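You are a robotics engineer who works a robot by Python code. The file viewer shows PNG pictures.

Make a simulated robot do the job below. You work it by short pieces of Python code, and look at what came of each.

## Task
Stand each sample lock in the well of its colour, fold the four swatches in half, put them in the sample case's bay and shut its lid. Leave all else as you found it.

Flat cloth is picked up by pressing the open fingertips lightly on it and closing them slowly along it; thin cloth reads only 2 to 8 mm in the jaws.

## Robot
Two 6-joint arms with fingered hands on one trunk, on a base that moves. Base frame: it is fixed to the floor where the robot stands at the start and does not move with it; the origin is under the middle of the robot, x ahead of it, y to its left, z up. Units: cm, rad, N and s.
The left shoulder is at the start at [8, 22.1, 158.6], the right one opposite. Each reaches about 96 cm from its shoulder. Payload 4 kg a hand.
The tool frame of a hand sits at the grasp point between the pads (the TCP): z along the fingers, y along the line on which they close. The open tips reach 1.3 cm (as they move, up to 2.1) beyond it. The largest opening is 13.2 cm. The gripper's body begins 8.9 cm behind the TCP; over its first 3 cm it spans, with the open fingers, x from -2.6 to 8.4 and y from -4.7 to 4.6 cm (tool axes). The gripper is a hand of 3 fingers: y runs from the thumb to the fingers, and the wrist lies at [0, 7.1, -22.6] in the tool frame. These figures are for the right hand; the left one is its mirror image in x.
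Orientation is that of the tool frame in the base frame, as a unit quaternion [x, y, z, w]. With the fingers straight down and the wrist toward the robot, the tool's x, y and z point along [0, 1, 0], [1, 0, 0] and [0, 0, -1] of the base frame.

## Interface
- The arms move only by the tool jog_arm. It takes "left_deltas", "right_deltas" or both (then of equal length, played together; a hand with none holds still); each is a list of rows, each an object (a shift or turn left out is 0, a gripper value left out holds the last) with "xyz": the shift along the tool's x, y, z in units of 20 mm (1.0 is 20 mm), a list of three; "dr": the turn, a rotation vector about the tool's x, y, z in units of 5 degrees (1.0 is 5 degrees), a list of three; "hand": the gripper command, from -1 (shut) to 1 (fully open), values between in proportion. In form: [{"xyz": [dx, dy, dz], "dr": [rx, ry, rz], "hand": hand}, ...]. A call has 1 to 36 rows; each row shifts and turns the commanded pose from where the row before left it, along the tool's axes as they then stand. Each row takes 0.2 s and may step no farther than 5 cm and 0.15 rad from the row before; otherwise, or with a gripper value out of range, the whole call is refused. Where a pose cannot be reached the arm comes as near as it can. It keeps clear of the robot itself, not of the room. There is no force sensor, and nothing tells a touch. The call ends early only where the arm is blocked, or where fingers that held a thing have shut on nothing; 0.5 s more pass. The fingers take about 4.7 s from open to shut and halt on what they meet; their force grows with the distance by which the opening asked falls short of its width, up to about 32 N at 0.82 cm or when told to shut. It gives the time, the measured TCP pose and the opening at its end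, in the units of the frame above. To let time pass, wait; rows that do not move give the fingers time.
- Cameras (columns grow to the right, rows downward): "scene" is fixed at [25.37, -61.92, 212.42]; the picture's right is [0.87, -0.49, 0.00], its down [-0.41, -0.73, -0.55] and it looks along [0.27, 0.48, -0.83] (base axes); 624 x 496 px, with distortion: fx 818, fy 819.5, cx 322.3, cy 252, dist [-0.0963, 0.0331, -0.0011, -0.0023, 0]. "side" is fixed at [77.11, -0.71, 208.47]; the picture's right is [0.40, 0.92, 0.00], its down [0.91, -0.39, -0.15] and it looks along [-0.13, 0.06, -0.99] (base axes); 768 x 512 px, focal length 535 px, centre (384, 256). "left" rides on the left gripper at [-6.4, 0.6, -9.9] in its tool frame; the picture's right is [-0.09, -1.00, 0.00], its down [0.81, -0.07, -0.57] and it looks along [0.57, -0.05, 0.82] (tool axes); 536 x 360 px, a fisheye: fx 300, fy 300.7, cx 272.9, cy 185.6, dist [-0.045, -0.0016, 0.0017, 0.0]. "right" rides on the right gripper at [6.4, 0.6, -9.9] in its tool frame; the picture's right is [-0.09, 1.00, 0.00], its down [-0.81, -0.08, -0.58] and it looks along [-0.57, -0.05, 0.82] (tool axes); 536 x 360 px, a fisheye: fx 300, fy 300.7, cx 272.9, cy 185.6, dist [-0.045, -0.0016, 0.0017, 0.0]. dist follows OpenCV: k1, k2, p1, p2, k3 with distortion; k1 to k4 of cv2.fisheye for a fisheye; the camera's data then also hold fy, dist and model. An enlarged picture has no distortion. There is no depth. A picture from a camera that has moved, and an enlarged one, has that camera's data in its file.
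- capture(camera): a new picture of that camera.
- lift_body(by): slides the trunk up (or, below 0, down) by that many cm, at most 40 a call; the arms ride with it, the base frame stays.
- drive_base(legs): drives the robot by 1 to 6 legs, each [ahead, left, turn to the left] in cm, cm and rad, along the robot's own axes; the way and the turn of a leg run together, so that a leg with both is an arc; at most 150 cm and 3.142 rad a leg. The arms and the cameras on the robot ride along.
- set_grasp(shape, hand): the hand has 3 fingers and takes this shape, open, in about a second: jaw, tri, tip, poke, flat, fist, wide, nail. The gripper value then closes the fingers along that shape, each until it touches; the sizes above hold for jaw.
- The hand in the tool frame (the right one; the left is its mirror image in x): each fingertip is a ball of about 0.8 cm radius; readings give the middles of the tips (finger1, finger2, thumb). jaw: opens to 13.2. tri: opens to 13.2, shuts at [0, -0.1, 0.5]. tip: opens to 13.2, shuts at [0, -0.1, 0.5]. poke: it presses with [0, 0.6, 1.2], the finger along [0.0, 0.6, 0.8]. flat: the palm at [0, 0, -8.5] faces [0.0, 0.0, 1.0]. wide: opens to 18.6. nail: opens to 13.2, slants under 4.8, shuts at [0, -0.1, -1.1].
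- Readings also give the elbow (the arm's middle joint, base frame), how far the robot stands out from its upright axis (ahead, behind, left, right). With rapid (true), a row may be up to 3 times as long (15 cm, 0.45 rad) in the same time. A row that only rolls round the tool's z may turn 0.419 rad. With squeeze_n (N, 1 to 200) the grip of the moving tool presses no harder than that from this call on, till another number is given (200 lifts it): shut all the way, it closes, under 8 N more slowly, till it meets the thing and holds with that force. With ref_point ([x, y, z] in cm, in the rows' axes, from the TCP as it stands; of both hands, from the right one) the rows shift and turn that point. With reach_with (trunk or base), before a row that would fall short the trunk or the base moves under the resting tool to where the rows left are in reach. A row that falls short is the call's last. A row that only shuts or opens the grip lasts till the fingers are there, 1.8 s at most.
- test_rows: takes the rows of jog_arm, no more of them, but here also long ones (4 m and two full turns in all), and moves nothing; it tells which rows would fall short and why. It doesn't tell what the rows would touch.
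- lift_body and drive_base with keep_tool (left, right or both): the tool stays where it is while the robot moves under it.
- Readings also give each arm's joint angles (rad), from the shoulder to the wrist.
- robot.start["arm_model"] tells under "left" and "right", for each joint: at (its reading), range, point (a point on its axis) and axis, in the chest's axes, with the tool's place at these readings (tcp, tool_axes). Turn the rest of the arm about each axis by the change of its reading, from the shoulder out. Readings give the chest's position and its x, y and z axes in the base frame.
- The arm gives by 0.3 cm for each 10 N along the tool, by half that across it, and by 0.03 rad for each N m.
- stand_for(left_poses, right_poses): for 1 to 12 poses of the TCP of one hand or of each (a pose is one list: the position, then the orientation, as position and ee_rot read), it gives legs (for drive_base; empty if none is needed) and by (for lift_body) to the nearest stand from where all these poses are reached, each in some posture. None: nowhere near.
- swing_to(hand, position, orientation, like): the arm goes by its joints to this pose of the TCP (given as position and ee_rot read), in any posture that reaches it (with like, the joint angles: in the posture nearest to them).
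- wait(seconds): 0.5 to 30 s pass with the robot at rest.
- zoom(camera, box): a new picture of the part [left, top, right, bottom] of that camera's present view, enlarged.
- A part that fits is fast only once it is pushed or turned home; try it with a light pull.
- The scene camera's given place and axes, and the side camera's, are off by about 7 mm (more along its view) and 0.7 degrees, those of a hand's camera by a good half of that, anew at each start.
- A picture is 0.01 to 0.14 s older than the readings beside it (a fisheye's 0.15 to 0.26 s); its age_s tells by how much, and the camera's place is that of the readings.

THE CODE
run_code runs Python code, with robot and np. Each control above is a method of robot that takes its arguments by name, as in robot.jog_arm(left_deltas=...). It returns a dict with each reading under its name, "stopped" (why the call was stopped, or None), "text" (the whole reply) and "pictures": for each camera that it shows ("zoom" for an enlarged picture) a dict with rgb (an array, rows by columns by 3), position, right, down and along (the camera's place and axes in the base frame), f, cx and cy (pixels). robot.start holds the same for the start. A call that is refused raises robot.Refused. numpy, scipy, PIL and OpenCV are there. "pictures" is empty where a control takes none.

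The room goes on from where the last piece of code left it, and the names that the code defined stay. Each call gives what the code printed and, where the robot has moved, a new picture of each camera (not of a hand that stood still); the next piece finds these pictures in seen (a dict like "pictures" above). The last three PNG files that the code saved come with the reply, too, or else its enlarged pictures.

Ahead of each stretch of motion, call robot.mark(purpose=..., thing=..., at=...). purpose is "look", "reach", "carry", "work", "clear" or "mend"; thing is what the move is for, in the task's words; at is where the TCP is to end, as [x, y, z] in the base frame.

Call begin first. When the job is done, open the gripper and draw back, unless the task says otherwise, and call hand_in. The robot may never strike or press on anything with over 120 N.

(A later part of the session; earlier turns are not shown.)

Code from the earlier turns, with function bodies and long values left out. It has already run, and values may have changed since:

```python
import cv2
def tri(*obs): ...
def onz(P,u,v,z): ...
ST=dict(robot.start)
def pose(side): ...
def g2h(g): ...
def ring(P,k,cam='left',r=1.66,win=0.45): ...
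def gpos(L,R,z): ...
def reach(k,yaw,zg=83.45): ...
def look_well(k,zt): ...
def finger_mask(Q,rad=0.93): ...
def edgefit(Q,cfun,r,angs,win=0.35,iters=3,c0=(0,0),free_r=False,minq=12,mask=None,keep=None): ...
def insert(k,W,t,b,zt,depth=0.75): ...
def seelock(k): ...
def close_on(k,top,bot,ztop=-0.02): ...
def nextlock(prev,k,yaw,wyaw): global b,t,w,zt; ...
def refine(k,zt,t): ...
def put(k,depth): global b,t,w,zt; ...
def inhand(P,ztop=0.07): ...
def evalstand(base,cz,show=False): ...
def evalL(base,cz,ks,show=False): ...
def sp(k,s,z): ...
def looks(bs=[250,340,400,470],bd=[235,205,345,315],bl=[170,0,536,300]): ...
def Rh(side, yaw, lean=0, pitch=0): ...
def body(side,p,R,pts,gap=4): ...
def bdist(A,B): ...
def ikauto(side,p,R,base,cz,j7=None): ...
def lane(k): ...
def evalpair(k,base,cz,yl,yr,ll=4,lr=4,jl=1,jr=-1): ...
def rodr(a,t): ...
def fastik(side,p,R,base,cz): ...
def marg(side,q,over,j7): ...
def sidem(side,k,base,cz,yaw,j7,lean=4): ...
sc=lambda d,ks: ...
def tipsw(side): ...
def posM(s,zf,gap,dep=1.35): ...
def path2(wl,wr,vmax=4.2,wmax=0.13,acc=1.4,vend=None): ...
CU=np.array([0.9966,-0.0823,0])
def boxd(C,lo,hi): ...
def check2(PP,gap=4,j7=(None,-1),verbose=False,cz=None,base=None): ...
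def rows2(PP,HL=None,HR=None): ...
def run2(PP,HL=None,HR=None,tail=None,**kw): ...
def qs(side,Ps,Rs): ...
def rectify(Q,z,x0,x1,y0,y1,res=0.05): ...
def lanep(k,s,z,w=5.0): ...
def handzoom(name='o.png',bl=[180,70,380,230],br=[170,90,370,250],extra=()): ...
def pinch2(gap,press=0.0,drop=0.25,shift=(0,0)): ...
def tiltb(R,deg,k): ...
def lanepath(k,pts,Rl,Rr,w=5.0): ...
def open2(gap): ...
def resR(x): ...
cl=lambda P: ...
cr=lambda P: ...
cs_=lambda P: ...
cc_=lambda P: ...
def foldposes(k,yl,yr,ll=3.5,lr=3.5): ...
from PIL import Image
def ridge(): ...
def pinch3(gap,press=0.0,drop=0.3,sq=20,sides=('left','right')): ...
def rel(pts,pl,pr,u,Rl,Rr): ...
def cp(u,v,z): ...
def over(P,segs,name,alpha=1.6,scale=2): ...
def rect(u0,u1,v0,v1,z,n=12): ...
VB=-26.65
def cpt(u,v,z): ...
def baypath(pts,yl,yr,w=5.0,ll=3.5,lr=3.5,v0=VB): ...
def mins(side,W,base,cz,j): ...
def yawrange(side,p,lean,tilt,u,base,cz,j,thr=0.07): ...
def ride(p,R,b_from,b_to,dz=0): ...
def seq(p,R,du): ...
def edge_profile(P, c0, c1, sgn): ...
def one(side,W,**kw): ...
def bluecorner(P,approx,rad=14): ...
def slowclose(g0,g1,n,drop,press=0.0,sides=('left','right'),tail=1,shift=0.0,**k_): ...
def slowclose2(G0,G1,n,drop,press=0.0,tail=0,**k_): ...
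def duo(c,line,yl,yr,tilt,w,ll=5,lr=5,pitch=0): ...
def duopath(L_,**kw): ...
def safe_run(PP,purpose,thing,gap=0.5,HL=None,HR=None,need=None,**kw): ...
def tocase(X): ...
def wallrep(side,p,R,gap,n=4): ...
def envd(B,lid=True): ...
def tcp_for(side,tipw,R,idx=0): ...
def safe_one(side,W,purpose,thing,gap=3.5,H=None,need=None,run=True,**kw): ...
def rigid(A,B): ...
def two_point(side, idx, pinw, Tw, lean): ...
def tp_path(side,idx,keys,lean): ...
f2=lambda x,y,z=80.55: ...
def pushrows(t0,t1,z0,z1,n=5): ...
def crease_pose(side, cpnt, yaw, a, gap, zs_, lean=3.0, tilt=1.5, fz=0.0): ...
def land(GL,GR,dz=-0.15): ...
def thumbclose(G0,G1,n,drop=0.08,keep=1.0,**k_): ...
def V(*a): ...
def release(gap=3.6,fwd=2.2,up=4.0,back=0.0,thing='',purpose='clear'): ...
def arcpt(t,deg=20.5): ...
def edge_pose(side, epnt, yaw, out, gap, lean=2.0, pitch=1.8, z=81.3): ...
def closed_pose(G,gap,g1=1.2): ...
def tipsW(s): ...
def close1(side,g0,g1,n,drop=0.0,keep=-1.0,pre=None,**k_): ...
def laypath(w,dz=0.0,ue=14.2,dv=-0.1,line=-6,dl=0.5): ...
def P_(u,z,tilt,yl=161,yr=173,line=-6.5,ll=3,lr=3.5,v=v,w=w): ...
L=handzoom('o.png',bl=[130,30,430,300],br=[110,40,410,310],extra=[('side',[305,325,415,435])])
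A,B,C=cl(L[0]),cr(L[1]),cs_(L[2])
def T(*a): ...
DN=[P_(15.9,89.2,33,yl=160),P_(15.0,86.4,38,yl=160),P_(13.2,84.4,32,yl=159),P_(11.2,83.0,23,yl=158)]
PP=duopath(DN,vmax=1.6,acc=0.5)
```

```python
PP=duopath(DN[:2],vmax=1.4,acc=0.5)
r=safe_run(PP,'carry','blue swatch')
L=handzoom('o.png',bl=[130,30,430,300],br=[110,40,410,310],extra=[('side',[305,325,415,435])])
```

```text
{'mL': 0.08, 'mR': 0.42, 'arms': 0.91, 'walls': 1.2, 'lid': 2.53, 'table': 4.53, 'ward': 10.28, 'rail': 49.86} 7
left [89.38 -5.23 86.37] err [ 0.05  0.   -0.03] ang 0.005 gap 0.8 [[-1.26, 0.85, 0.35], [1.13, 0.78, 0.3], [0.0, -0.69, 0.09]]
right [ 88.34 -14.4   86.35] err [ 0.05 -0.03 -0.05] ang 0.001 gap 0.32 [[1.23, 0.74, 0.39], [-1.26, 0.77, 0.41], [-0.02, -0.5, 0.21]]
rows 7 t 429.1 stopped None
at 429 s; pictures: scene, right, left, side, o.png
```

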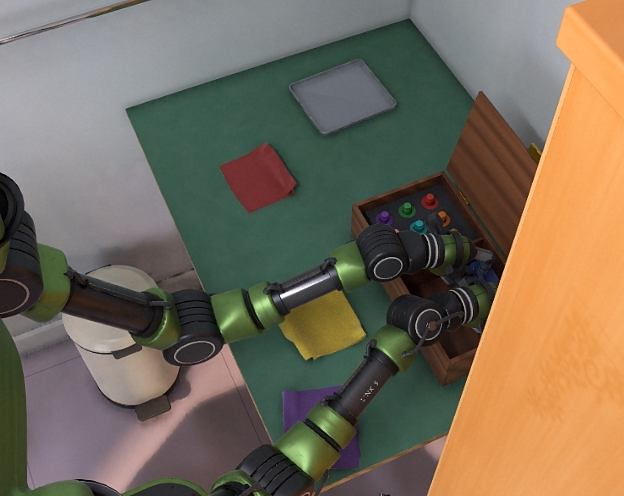

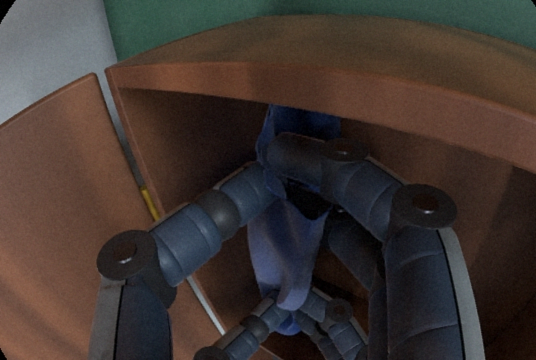

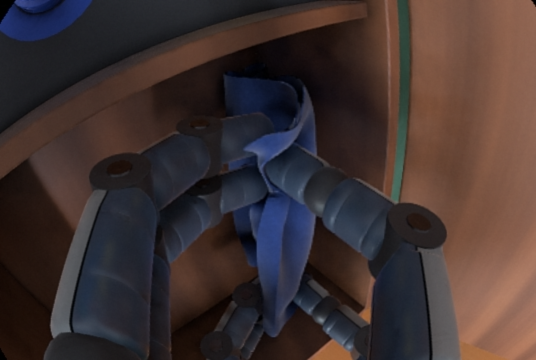

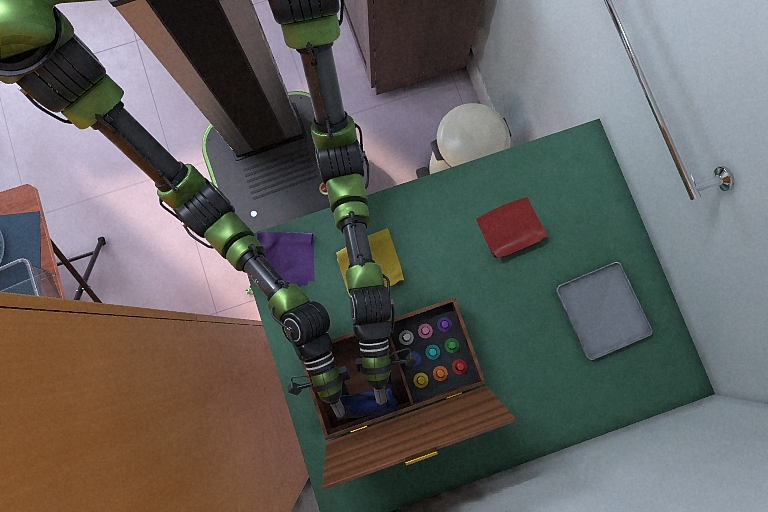

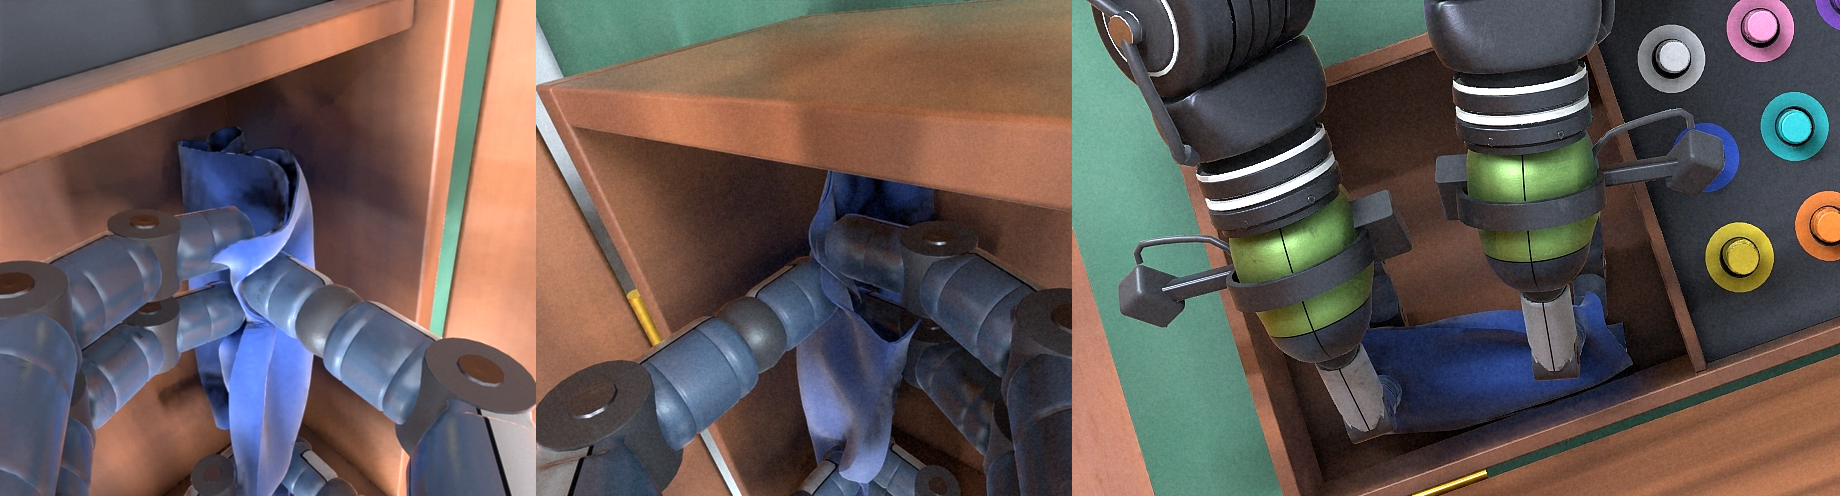

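```python
A,B,C=cl(L[0]),cr(L[1]),cs_(L[2])
print('left crease near',T((A,180,142),(C,551,323)))
for nm,uv in dict(lc_near=(180,142),lc_far=(236,127),rc=(218,430),bulge=(293,153)).items():
    print(nm,[tocase(onz(A,*uv,z)).round(1) for z in (80.6,81.5,82.5,83.5)])
for nm,uv in dict(lc=(551,323),lb=(560,364),mid=(420,417),rb=(290,442)).items():
    print(nm,[tocase(onz(C,*uv,z)).round(1) for z in (80.6,82.5,84.5)])
Z=robot.zoom(camera='left',box=[200,50,350,200])['pictures']['zoom']
Z2=robot.zoom(camera='left',box=[200,180,350,340])['pictures']['zoom']
Z3=robot.zoom(camera='scene',box=[420,230,530,340])['pictures']['zoom']
Image.fromarray(np.hstack([cv2.convertScaleAbs(x['rgb'][:496],alpha=2.0) for x in (Z,Z2,Z3)])).save('o.png')
```

```text
left crease near (array([ 16.58, -19.54,  81.65]), ([0.02, 0.02],))
lc_near [array([ 17.1, -19.9,  80.6]), array([ 16.6, -19.6,  81.5]), array([ 16.2, -19.3,  82.5]), array([ 15.7, -19. ,  83.5])]
lc_far [array([ 19.5, -20.1,  80.6]), array([ 18.9, -19.8,  81.5]), array([ 18.2, -19.5,  82.5]), array([ 17.6, -19.2,  83.5])]
rc [array([ 14.8, -34.8,  80.6]), array([ 14.6, -33.6,  81.5]), array([ 14.2, -32.2,  82.5]), array([ 13.9, -30.8,  83.5])]
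bulge [array([ 22.2, -22. ,  80.6]), array([ 21.4, -21.6,  81.5]), array([ 20.5, -21.1,  82.5]), array([ 19.7, -20.7,  83.5])]
lc [array([ 16.7, -19.5,  80.6]), array([ 16.5, -19.5,  82.5]), array([ 16.3, -19.5,  84.5])]
lb [array([ 18.8, -19.7,  80.6]), array([ 18.5, -19.7,  82.5]), array([ 18.3, -19.7,  84.5])]
mid [array([ 19. , -27.2,  80.6]), array([ 18.7, -27.1,  82.5]), array([ 18.5, -26.9,  84.5])]
rb [array([ 18. , -33.7,  80.6]), array([ 17.8, -33.5,  82.5]), array([ 17.6, -33.3,  84.5])]
at 429 s; pictures: o.png
```

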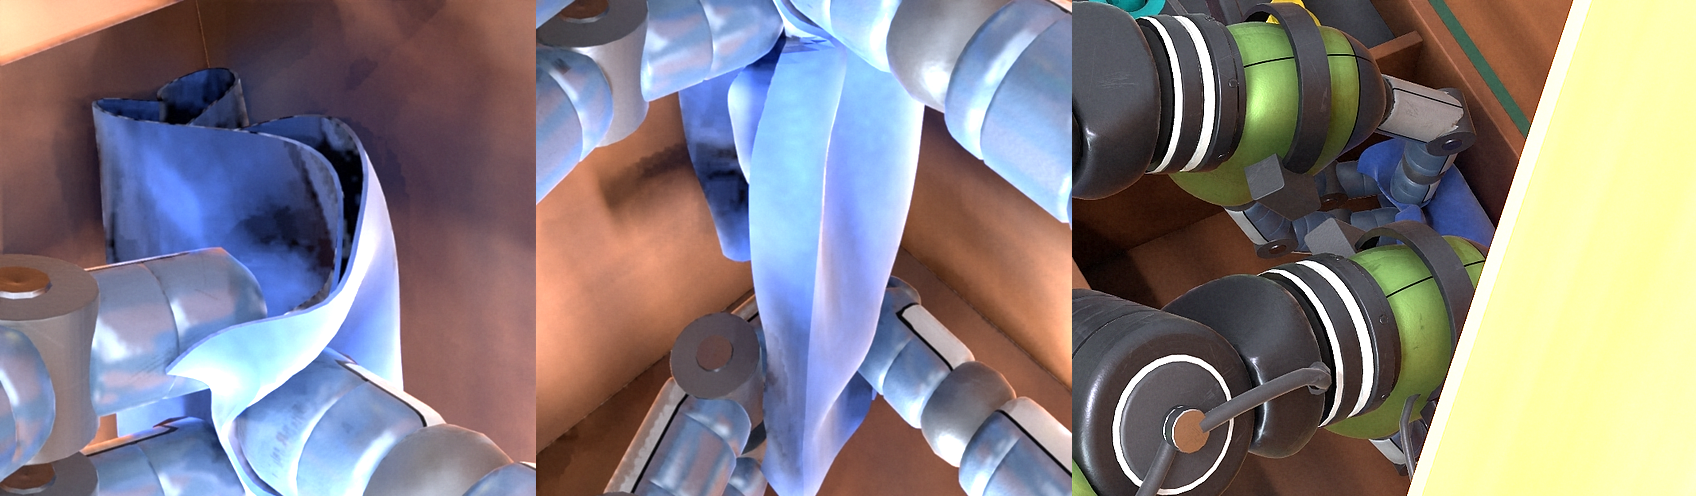

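```python
DN2=[P_(14.1,85.2,36,yl=159.5),P_(12.2,84.0,29,yl=159),P_(10.2,82.9,19,yl=158)]
PP=duopath(DN2,vmax=1.2,acc=0.5,vend=0.3)
r=safe_run(PP,'carry','blue swatch')
L=handzoom('o.png',bl=[160,30,460,300],br=[80,40,380,310],extra=[('side',[305,325,415,435])])
```

```text
{'mL': 0.11, 'mR': 0.44, 'arms': 1.02, 'walls': 0.98, 'lid': 3.47, 'table': 1.28, 'ward': 11.5, 'rail': 49.95} 9
left [84.56 -4.88 82.9 ] err [ 0.02 -0.04  0.  ] ang 0.006 gap 0.8 [[-1.26, 0.85, 0.35], [1.13, 0.78, 0.3], [0.0, -0.69, 0.09]]
right [ 83.48 -14.    82.93] err [-0.02 -0.02  0.03] ang 0.005 gap 0.31 [[1.23, 0.74, 0.39], [-1.26, 0.77, 0.41], [-0.02, -0.5, 0.21]]
rows 9 t 431.5 stopped None
at 431 s; pictures: scene, right, left, side, o.png
```

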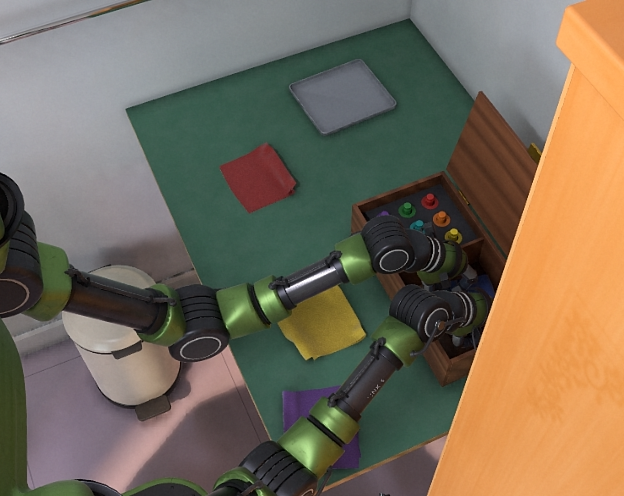

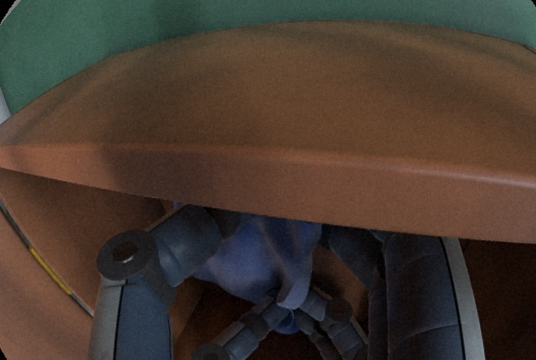

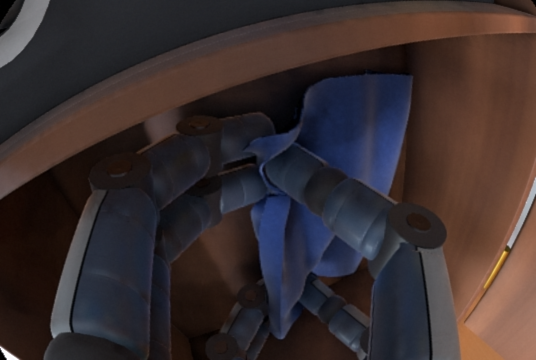

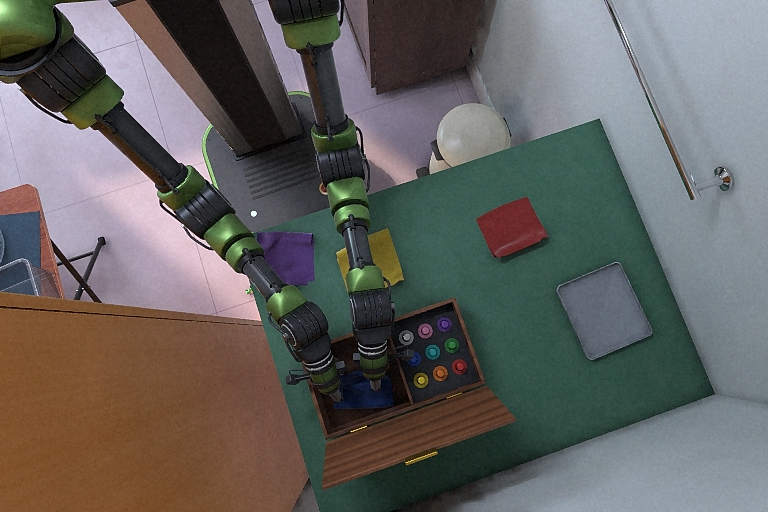

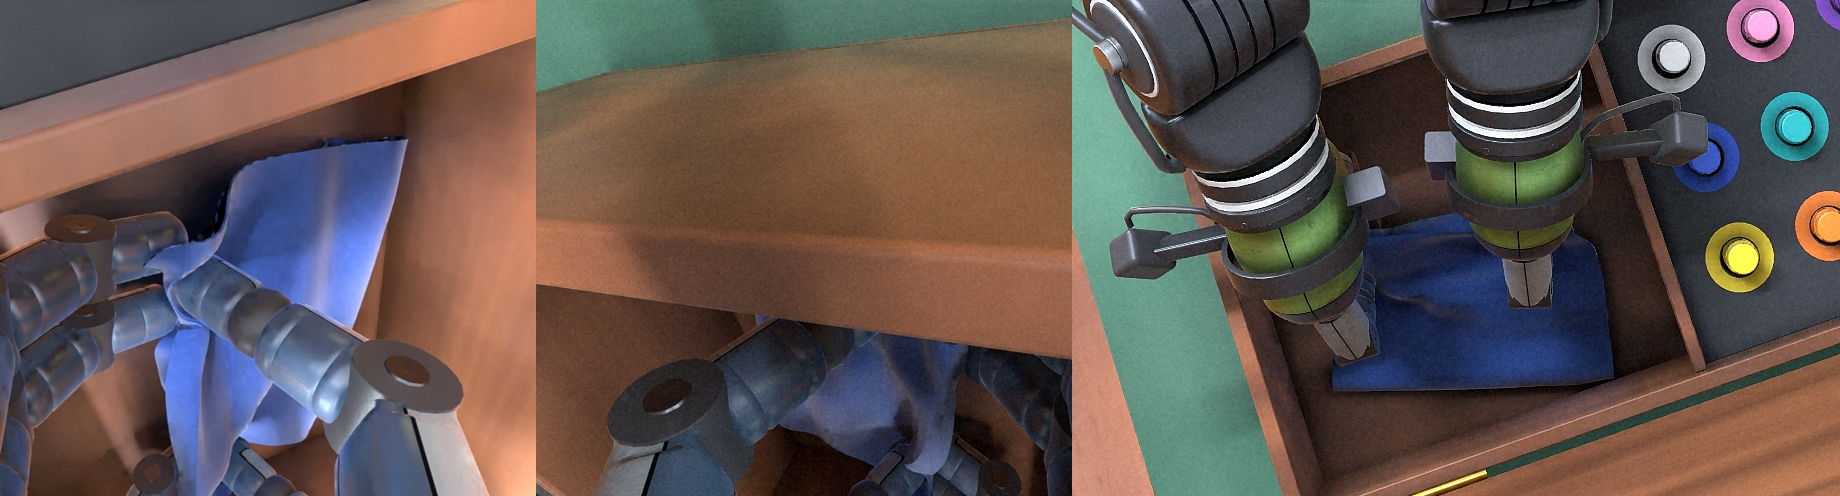

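```python
pL,RL=pose('left');pR,RR=pose('right')
PP=path2([(pL-0.4*np.r_[CU[:2],0]+[0,0,-0.2],RL)],[(pR+1.6*np.r_[CU[:2],0]+[0,0.15,-0.2],tiltb(Rh('right',176,3.5),19,np.r_[CU[:2],0]))],vmax=0.8,acc=0.4)
print(check2(PP,gap=3.6),wallrep('left',PP[0][0][-1],PP[0][1][-1],3.6),wallrep('right',PP[1][0][-1],PP[1][1][-1],3.6))
r=safe_run(PP,'carry','blue swatch')
if r is not None:
    robot.mark(purpose='clear',thing='blue swatch',at=[float(x) for x in (pose('left')[0]+pose('right')[0])/2])
    open2(3.6)
L=handzoom('o.png',bl=[140,30,440,300],br=[100,60,400,330],extra=[('side',[305,325,415,435])])
```

```text
{'mL': 0.11, 'mR': 0.37, 'arms': 1.0, 'walls': 0.97, 'lid': 4.14, 'table': 0.61, 'ward': 10.69, 'rail': 50.01} [(0.97, 'div', 'fa_mid'), (1.05, 'div', 'fa_base'), (1.53, 'near', 'fb_base'), (1.59, 'div', 'fa_dist')] [(1.86, 'right', 'cam'), (1.97, 'right', 'fb_base'), (2.15, 'right', 'fb_mid'), (2.5, 'right', 'fb_dist')]
{'mL': 0.11, 'mR': 0.37, 'arms': 1.0, 'walls': 1.05, 'lid': 4.73, 'table': 1.11, 'ward': 10.69, 'rail': 50.01} 4
left [84.18 -4.87 82.7 ] err [ 0.02 -0.02  0.  ] ang 0.000 gap 0.8 [[-1.26, 0.85, 0.35], [1.13, 0.78, 0.3], [0.0, -0.69, 0.09]]
right [ 85.07 -13.98  82.69] err [-0.    0.   -0.04] ang 0.005 gap 0.33 [[1.23, 0.74, 0.39], [-1.26, 0.77, 0.41], [-0.02, -0.5, 0.21]]
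rows 4 t 432.8 stopped None
3.62 3.55 None
at 434 s; pictures: scene, right, left, side, o.png
```

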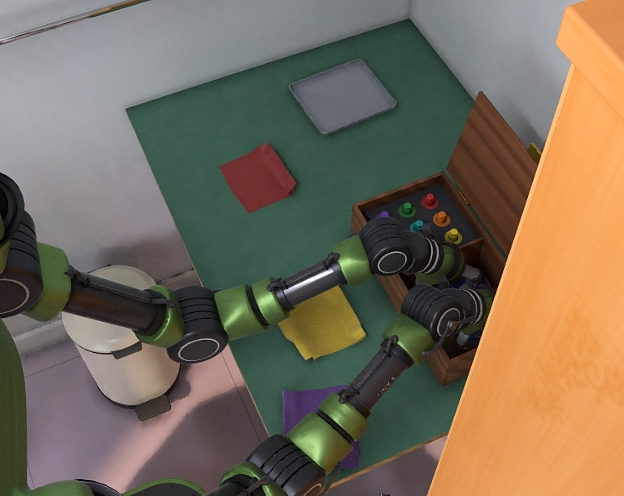

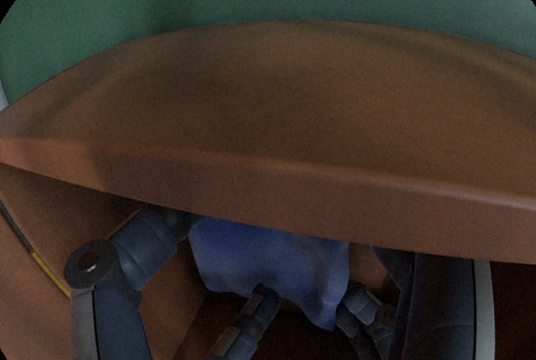

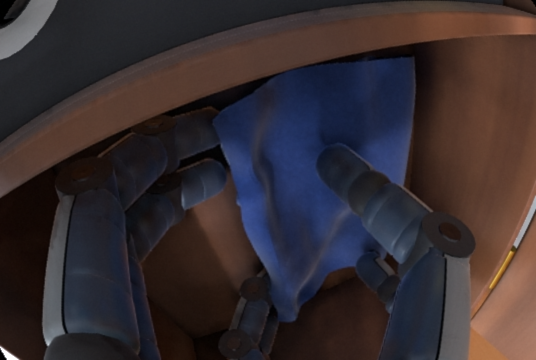

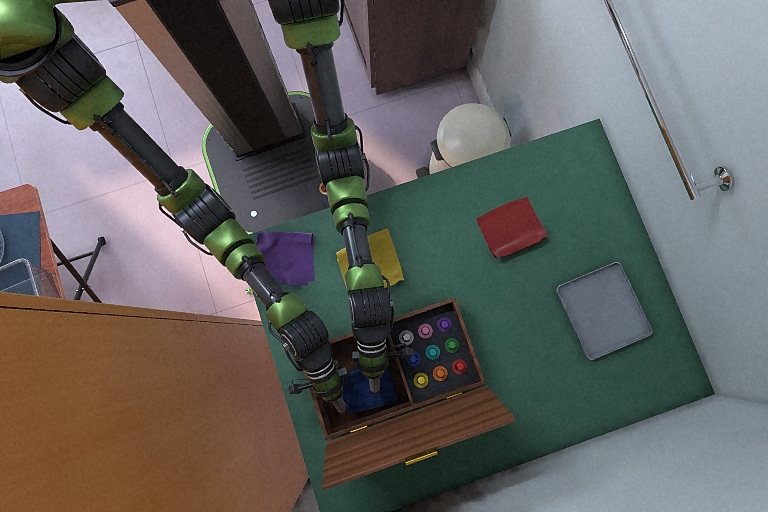

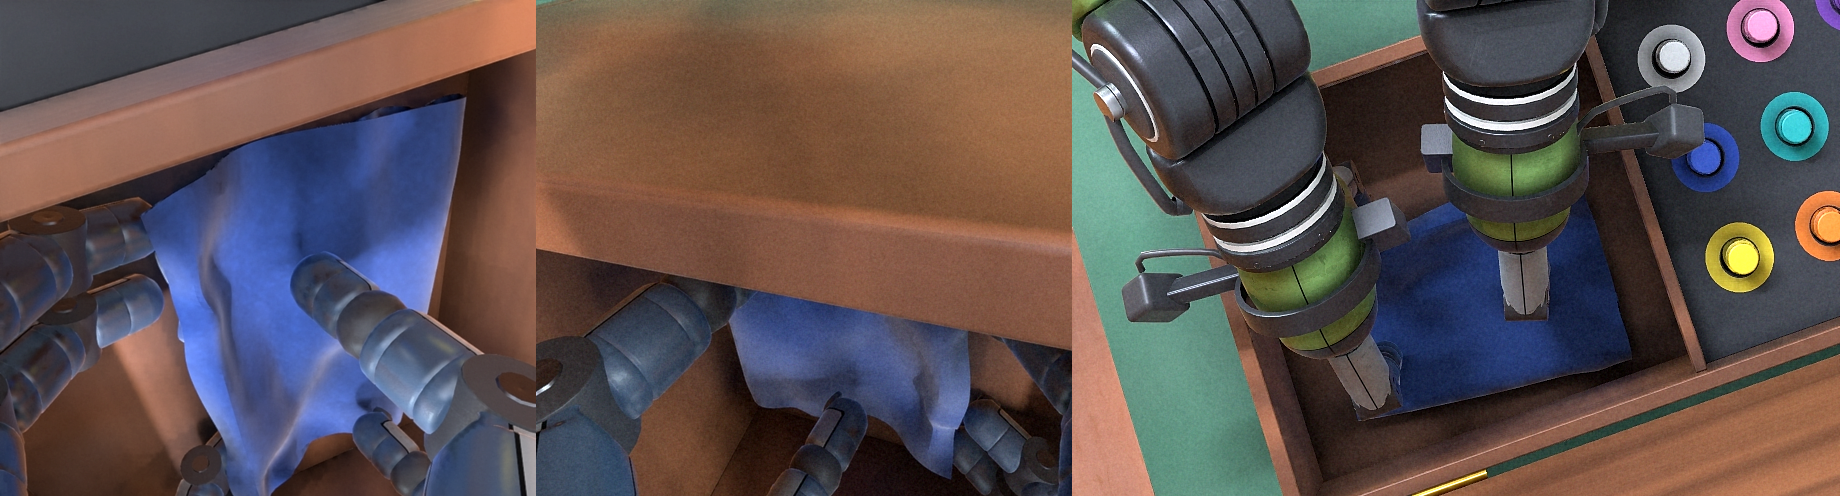

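```python
cu=np.r_[CU[:2],0]
for z in (81.4,84,86.5,89):
    print(z,yawrange('left',np.array([57,8.3,z]),3,0,cu,ST['robot x, y, heading'],ST['chest position'][2],1),yawrange('right',np.array([56.3,-1,z]),3,0,cu,ST['robot x, y, heading'],ST['chest position'][2],-1))
def exitpath():
    return [(cpt(10.0,VB-0.1,85.2),0,157,175,15,4.65,3.5,4),(cpt(8.6,VB,90.0),-3,155,174,13,4.8,4,4),(cpt(3,VB+1.0,93.3),-5,151,173,10,4.9,4.5,4.5),(cpt(-6,VB+4,92.8),-5,150,173,7,5,4.5,4.5)]
HOV=(np.array([57.5,3.6,86.5]),-4.5,157,176,2,4.9,4,4)
PP=duopath(exitpath()+[HOV],vmax=3.2,acc=0.6)
print(check2(PP,gap=4.5),len(PP[0][0]))
```

```text
81.4 (110, 162) (128, 198)
84 (114, 162) (134, 198)
86.5 (122, 160) (138, 198)
89 (130, 158) (144, 198)
{'mL': 0.1, 'mR': 0.3, 'arms': 1.55, 'walls': 0.83, 'lid': 4.1, 'table': 0.76, 'ward': 10.28, 'rail': 42.83} 18
at 434 s; pictures: none, as the robot has not moved
```

```python
n=len(PP[0][0]);H=[None]*9+[g2h(5.0)]*(n-9)
r=safe_run(PP,'reach','yellow swatch',gap=4.0,HL=H,HR=H)
L=handzoom('o.png',bl=[110,20,450,300],br=[90,20,430,300],extra=[('side',[305,325,415,435])])
```

```text
{'mL': 0.1, 'mR': 0.3, 'arms': 1.55, 'walls': 0.87, 'lid': 4.2, 'table': 0.84, 'ward': 10.28, 'rail': 42.83} 18
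left [57.87  8.57 86.42] err [-0.01  0.09 -0.08] ang 0.008 gap 4.98 [[-1.21, 3.24, 0.5], [1.19, 3.35, 0.48], [0.04, -3.32, 0.44]]
right [57.15 -1.15 86.59] err [0.03 0.13 0.09] ang 0.007 gap 4.96 [[1.19, 3.28, 0.46], [-1.22, 3.26, 0.56], [0.01, -3.41, 0.48]]
rows 18 t 438.1 stopped None
at 438 s; pictures: scene, right, left, side, o.png
```

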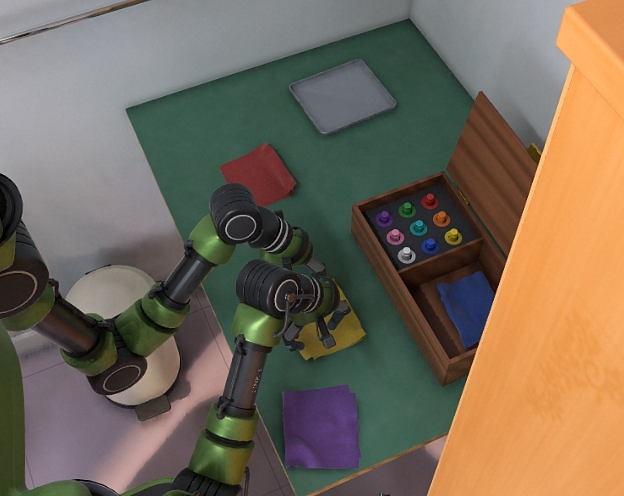

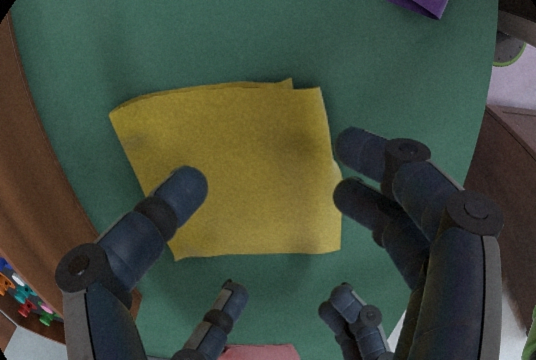

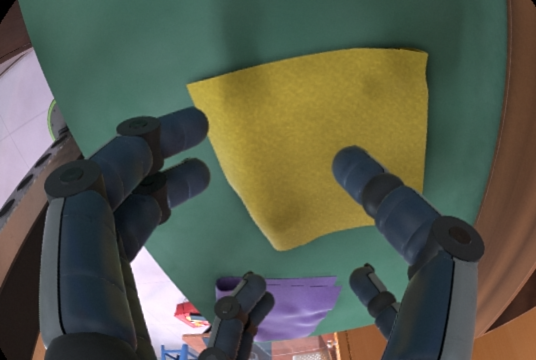

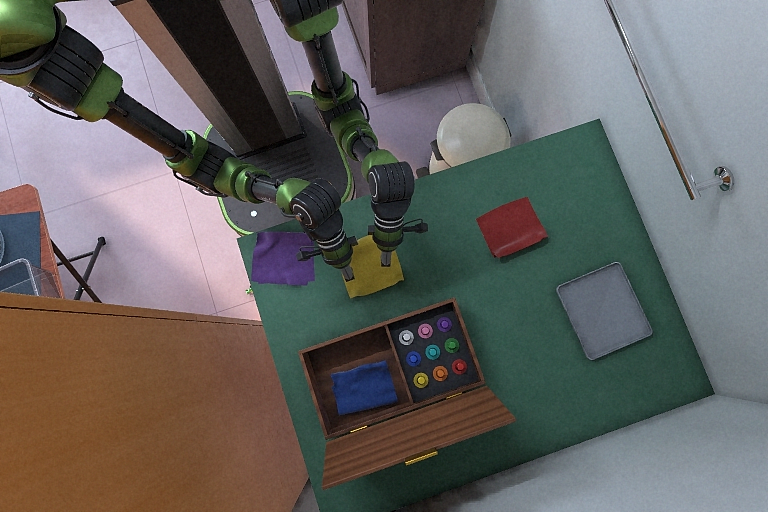

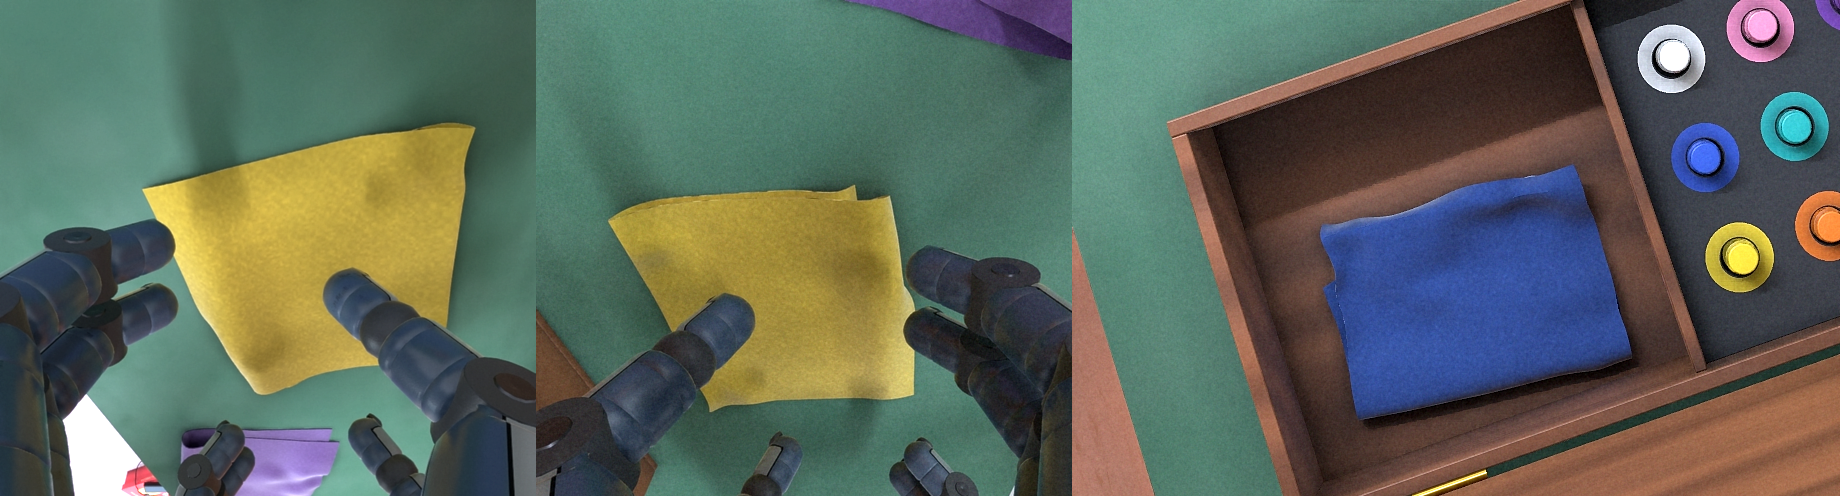

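```python
Z1=robot.zoom(camera='side',box=[322,352,407,422])['pictures']['zoom']
Z2=robot.zoom(camera='scene',box=[420,260,520,360])['pictures']['zoom']
Z3=robot.zoom(camera='side',box=[322,360,362,420])['pictures']['zoom']
def big(x,al=2.0,s=1.5): return cv2.resize(cv2.convertScaleAbs(x['rgb'][:496],alpha=al),None,fx=s,fy=s,interpolation=cv2.INTER_CUBIC)
Image.fromarray(np.hstack([big(x) for x in (Z1,Z2)])).save('o.png')
Image.fromarray(big(Z3,2.2,2)).save('p.png')
C=cs_(L[2])
for nm,uv in dict(topR=(250,226),topL=(503,166),crL=(559,357),crR=(287,418),step=(253,288)).items(): print(nm,tocase(onz(C,*uv,81)).round(1))
```

```text
topR [  7.3 -32.4  81. ]
topL [  8.6 -19.4  81. ]
crL [ 18.4 -19.7  81. ]
crR [ 16.8 -33.5  81. ]
step [ 10.3 -33.1  81. ]
at 438 s; pictures: p.png
```

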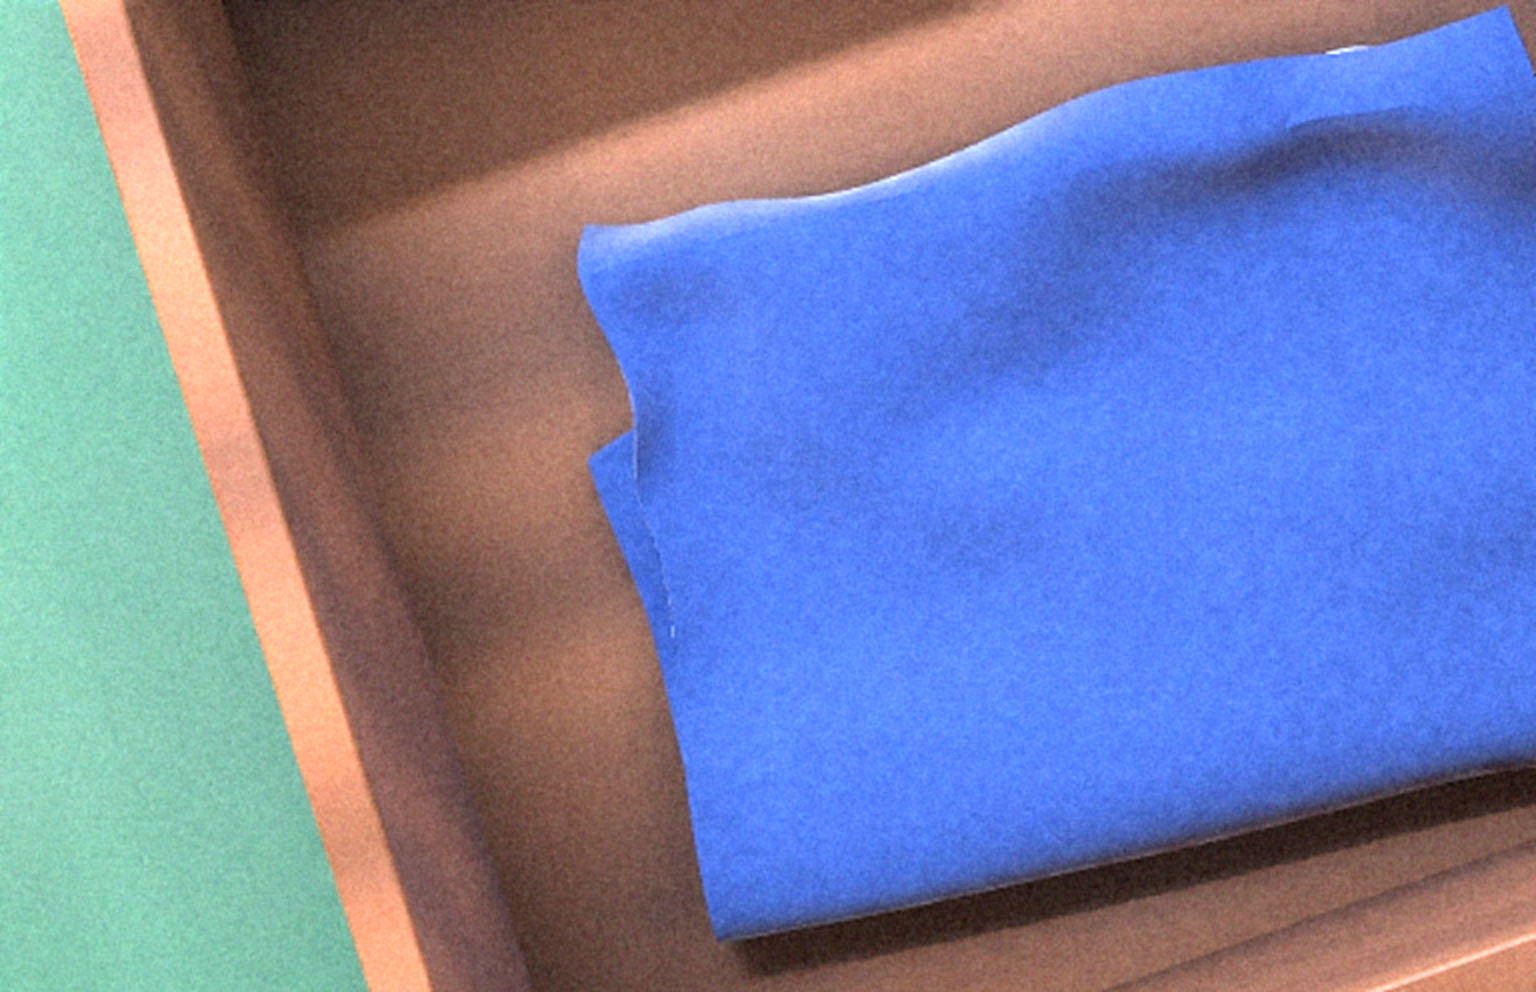

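View /o.png

```text
The path /o.png does not exist. Please provide a valid path.
```

```python
Z2=robot.zoom(camera='scene',box=[425,262,515,352])['pictures']['zoom']
Image.fromarray(big(Z2,2.4,2)).save('q.png')
```

```text
at 438 s; pictures: q.png
```

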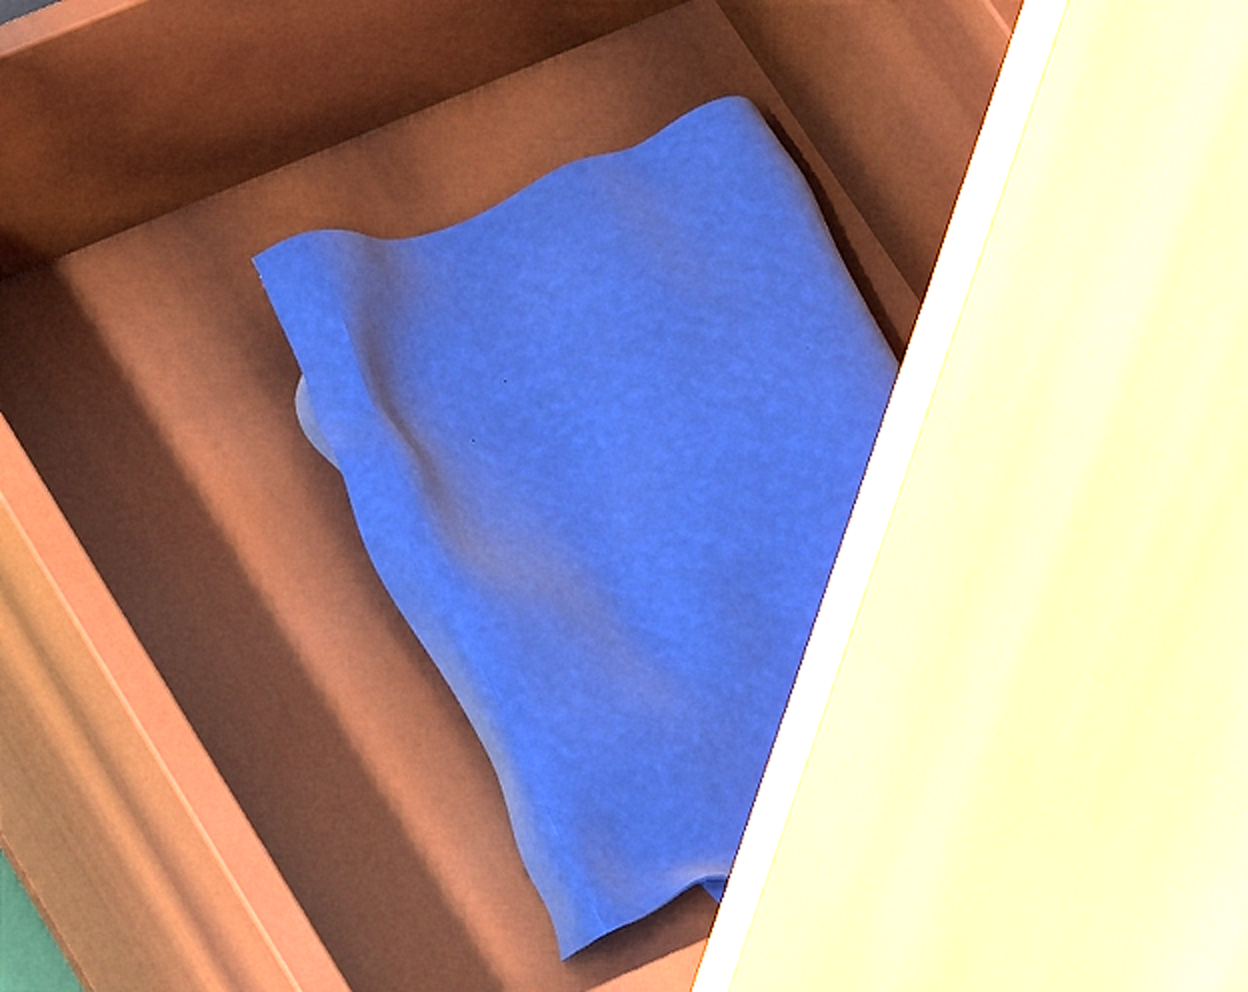

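```python
S1=cs_(robot.zoom(camera='side',box=[322,352,407,422])['pictures']['zoom'])
print(S1['rgb'].shape, Z3['rgb'].shape, Z2['rgb'].shape)
A3=cs_(Z3);B2=cc_(Z2)
for nm,a,b in [('topR',(583/2,226/2),(563/2,960/2)),('topL',(1506/2,8/2),(252/2,258/2)),('peek',(1350/2,48/2),(297/2,410/2))]:
    print(nm,T((A3,*a),(B2,*b)))
for uv in [(583,226),(650,222),(730,202),(830,194),(950,150),(1100,87),(1330,55),(1506,8),(590,462),(632,432),(635,400),(720,938)]:
    print(uv,tocase(onz(A3,uv[0]/2,uv[1]/2,80.9)).round(2))
def chk1(side,p,R,gap=4):
    q,over,pts=fastik(side,p,R,ST['robot x, y, heading'],ST['chest position'][2]);return round(marg(side,q,over,1 if side=='left' else -1),2),np.round(q,2),wallrep(side,p,R,gap,3)
for yaw in (170,176,185):
  for lean in (0,-3):
    print(yaw,lean,chk1('right',cpt(8.6,-31.6,81.8),Rh('right',yaw,lean,0),3.4))
```

```text
(512, 768, 3) (512, 768, 3) (497, 624, 3)
topR (array([  7.29, -32.4 ,  80.6 ]), ([0.01, 0.01],))
topL (array([  8.43, -19.38,  82.59]), ([0.01, 0.01],))
peek (array([  8.32, -21.59,  80.99]), ([0.04, 0.04],))
(583, 226) [  7.27 -32.36  80.9 ]
(650, 222) [  7.52 -31.47  80.9 ]
(730, 202) [  7.61 -30.35  80.9 ]
(830, 194) [  7.94 -29.01  80.9 ]
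(950, 150) [  7.9  -27.27  80.9 ]
(1100, 87) [  7.75 -25.05  80.9 ]
(1330, 55) [  8.35 -21.91  80.9 ]
(1506, 8) [  8.52 -19.4   80.9 ]
(590, 462) [ 10.32 -33.23  80.9 ]
(632, 432) [ 10.12 -32.57  80.9 ]
(635, 400) [  9.72 -32.4   80.9 ]
(720, 938) [ 16.89 -33.48  80.9 ]
170 0 (np.float64(0.22), array([-0.37,  0.87,  0.  ,  0.85, -0.35, -1.11, -2.59]), [(1.58, 'near', 'fb_mid'), (1.8, 'near', 'fa_mid'), (1.96, 'right', 'cam')])
170 -3 (np.float64(0.19), array([-0.39,  0.9 ,  0.  ,  0.8 , -0.4 , -1.12, -2.58]), [(1.6, 'near', 'fb_mid'), (1.82, 'near', 'fa_mid'), (2.16, 'right', 'cam')])
176 0 (np.float64(0.24), array([-0.36,  0.86,  0.  ,  0.88, -0.27, -1.09, -2.72]), [(1.66, 'near', 'fa_mid'), (1.69, 'near', 'fb_mid'), (1.99, 'right', 'cam')])
176 -3 (np.float64(0.21), array([-0.38,  0.88,  0.  ,  0.84, -0.33, -1.09, -2.71]), [(1.65, 'near', 'fa_mid'), (1.68, 'near', 'fb_mid'), (2.18, 'right', 'cam')])
185 0 (np.float64(0.09), array([-0.35,  0.84,  0.  ,  0.9 , -0.15, -1.07, -2.91]), [(1.31, 'right', 'fb_mid'), (1.48, 'right', 'fb_base'), (1.54, 'near', 'fa_mid')])
185 -3 (np.float64(0.1), array([-0.36,  0.85,  0.  ,  0.88, -0.21, -1.07, -2.9 ]), [(1.5, 'near', 'fa_mid'), (1.54, 'right', 'fb_mid'), (1.7, 'right', 'fb_dist')])
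at 438 s; pictures: 688_zoom.png
```

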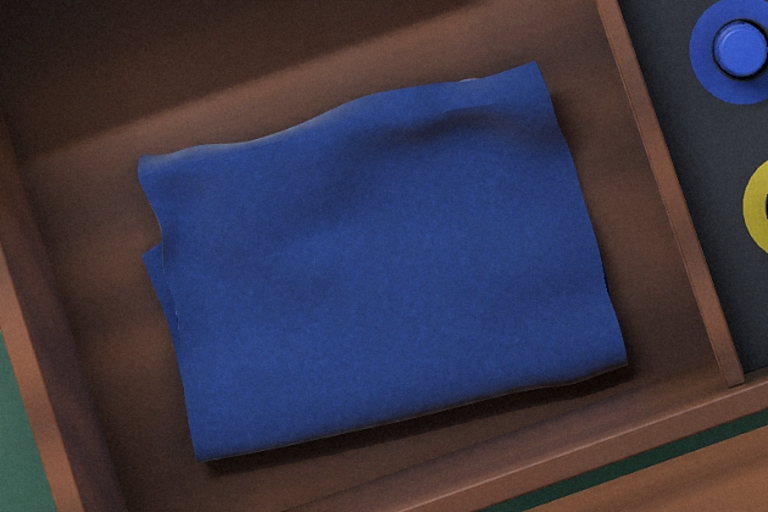

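```python
RB=Rh('right',178,0,3)
W=[(cpt(-11,-23,92.3),tiltb(Rh('right',176,3,1),4,cu)),(cpt(0,-28.5,93.0),tiltb(Rh('right',176,2,2),6,cu)),(cpt(7.6,-31.0,90.0),tiltb(RB,3,cu)),(cpt(8.6,-31.5,85.5),RB),(cpt(8.65,-31.5,83.3),RB)]
r=safe_one('right',W,'mend','blue swatch',gap=3.0,H=2.9,vmax=3.4,acc=0.8,vend=0.5)
Z=robot.zoom(camera='right',box=[140,90,400,330])['pictures']['zoom'];Zs=robot.zoom(camera='side',box=[305,325,415,435])['pictures']['zoom']
Image.fromarray(np.hstack([big(x,2.0,1.3) for x in (Z,Zs)])).save('o.png')
```

```text
{'mL': 0.15, 'mR': 0.21, 'arms': 2.1, 'walls': 1.51, 'lid': 5.72, 'table': 1.93, 'ward': 10.21, 'rail': 42.68} 17
right [ 82.11 -13.91  83.15] err [ 0.02  0.1  -0.15] gap 2.93 [[1.15, 2.33, 0.54], [-1.23, 2.24, 0.49], [0.0, -2.29, 0.43]] t 441.8 None
at 442 s; pictures: scene, right, side, o.png
```

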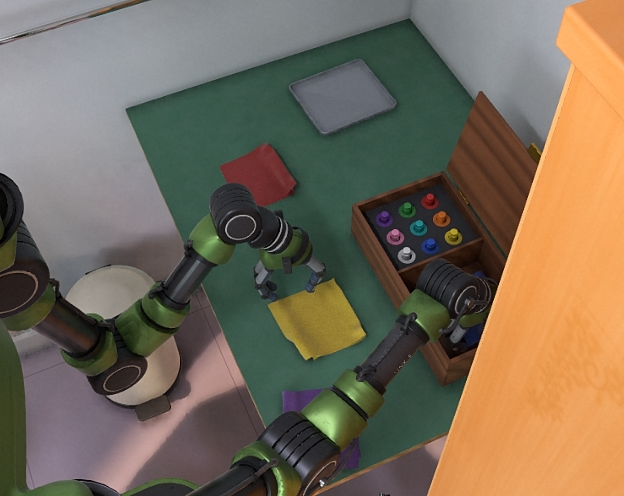

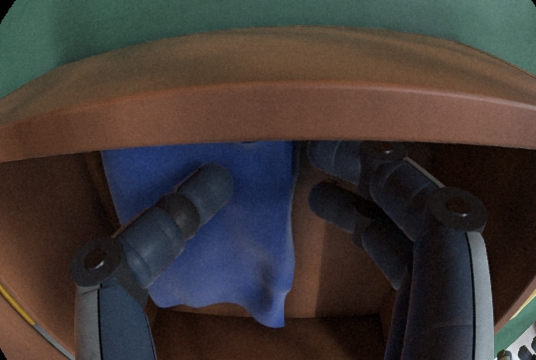

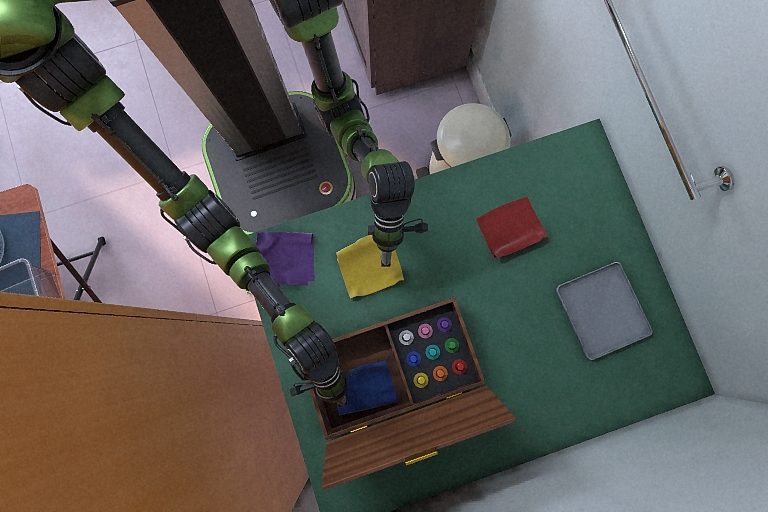

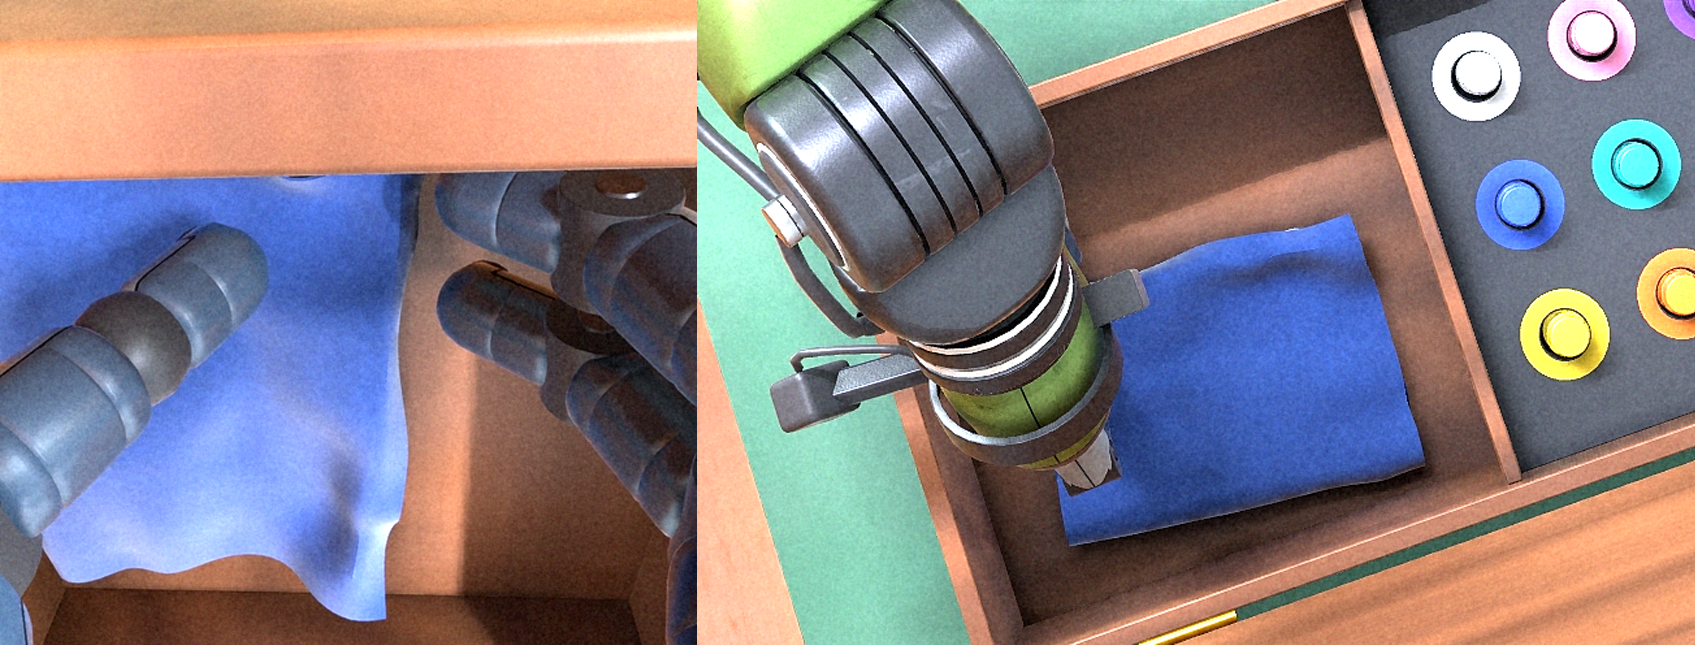

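```python
p,R=pose('right')
r=safe_one('right',[(np.r_[cpt(8.65,-31.55,0)[:2],81.68+0.15],RB)],'mend','blue swatch',gap=2.9,vmax=0.7,acc=0.4,vend=0.2,need={'walls':0.4})
print(tipsW('right'),[tocase(t).round(2) for t in tipsW('right')])
```

```text
{'mL': 0.15, 'mR': 0.24, 'arms': 18.92, 'walls': 1.54, 'lid': 5.8, 'table': 0.47, 'ward': 10.18, 'rail': 42.65} 5
right [ 82.12 -14.06  82.01] err [0.04 0.   0.18] gap 2.9 [[1.15, 2.33, 0.54], [-1.23, 2.24, 0.49], [0.0, -2.29, 0.43]] t 443.3 None
[[ 79.78 -15.13  81.35]
 [ 79.95 -12.76  81.4 ]
 [ 84.43 -14.14  81.7 ]] [array([  6.44, -32.8 ,  81.35]), array([  6.42, -30.42,  81.4 ]), array([ 10.99, -31.43,  81.7 ])]
at 443 s; pictures: scene, right, side
```

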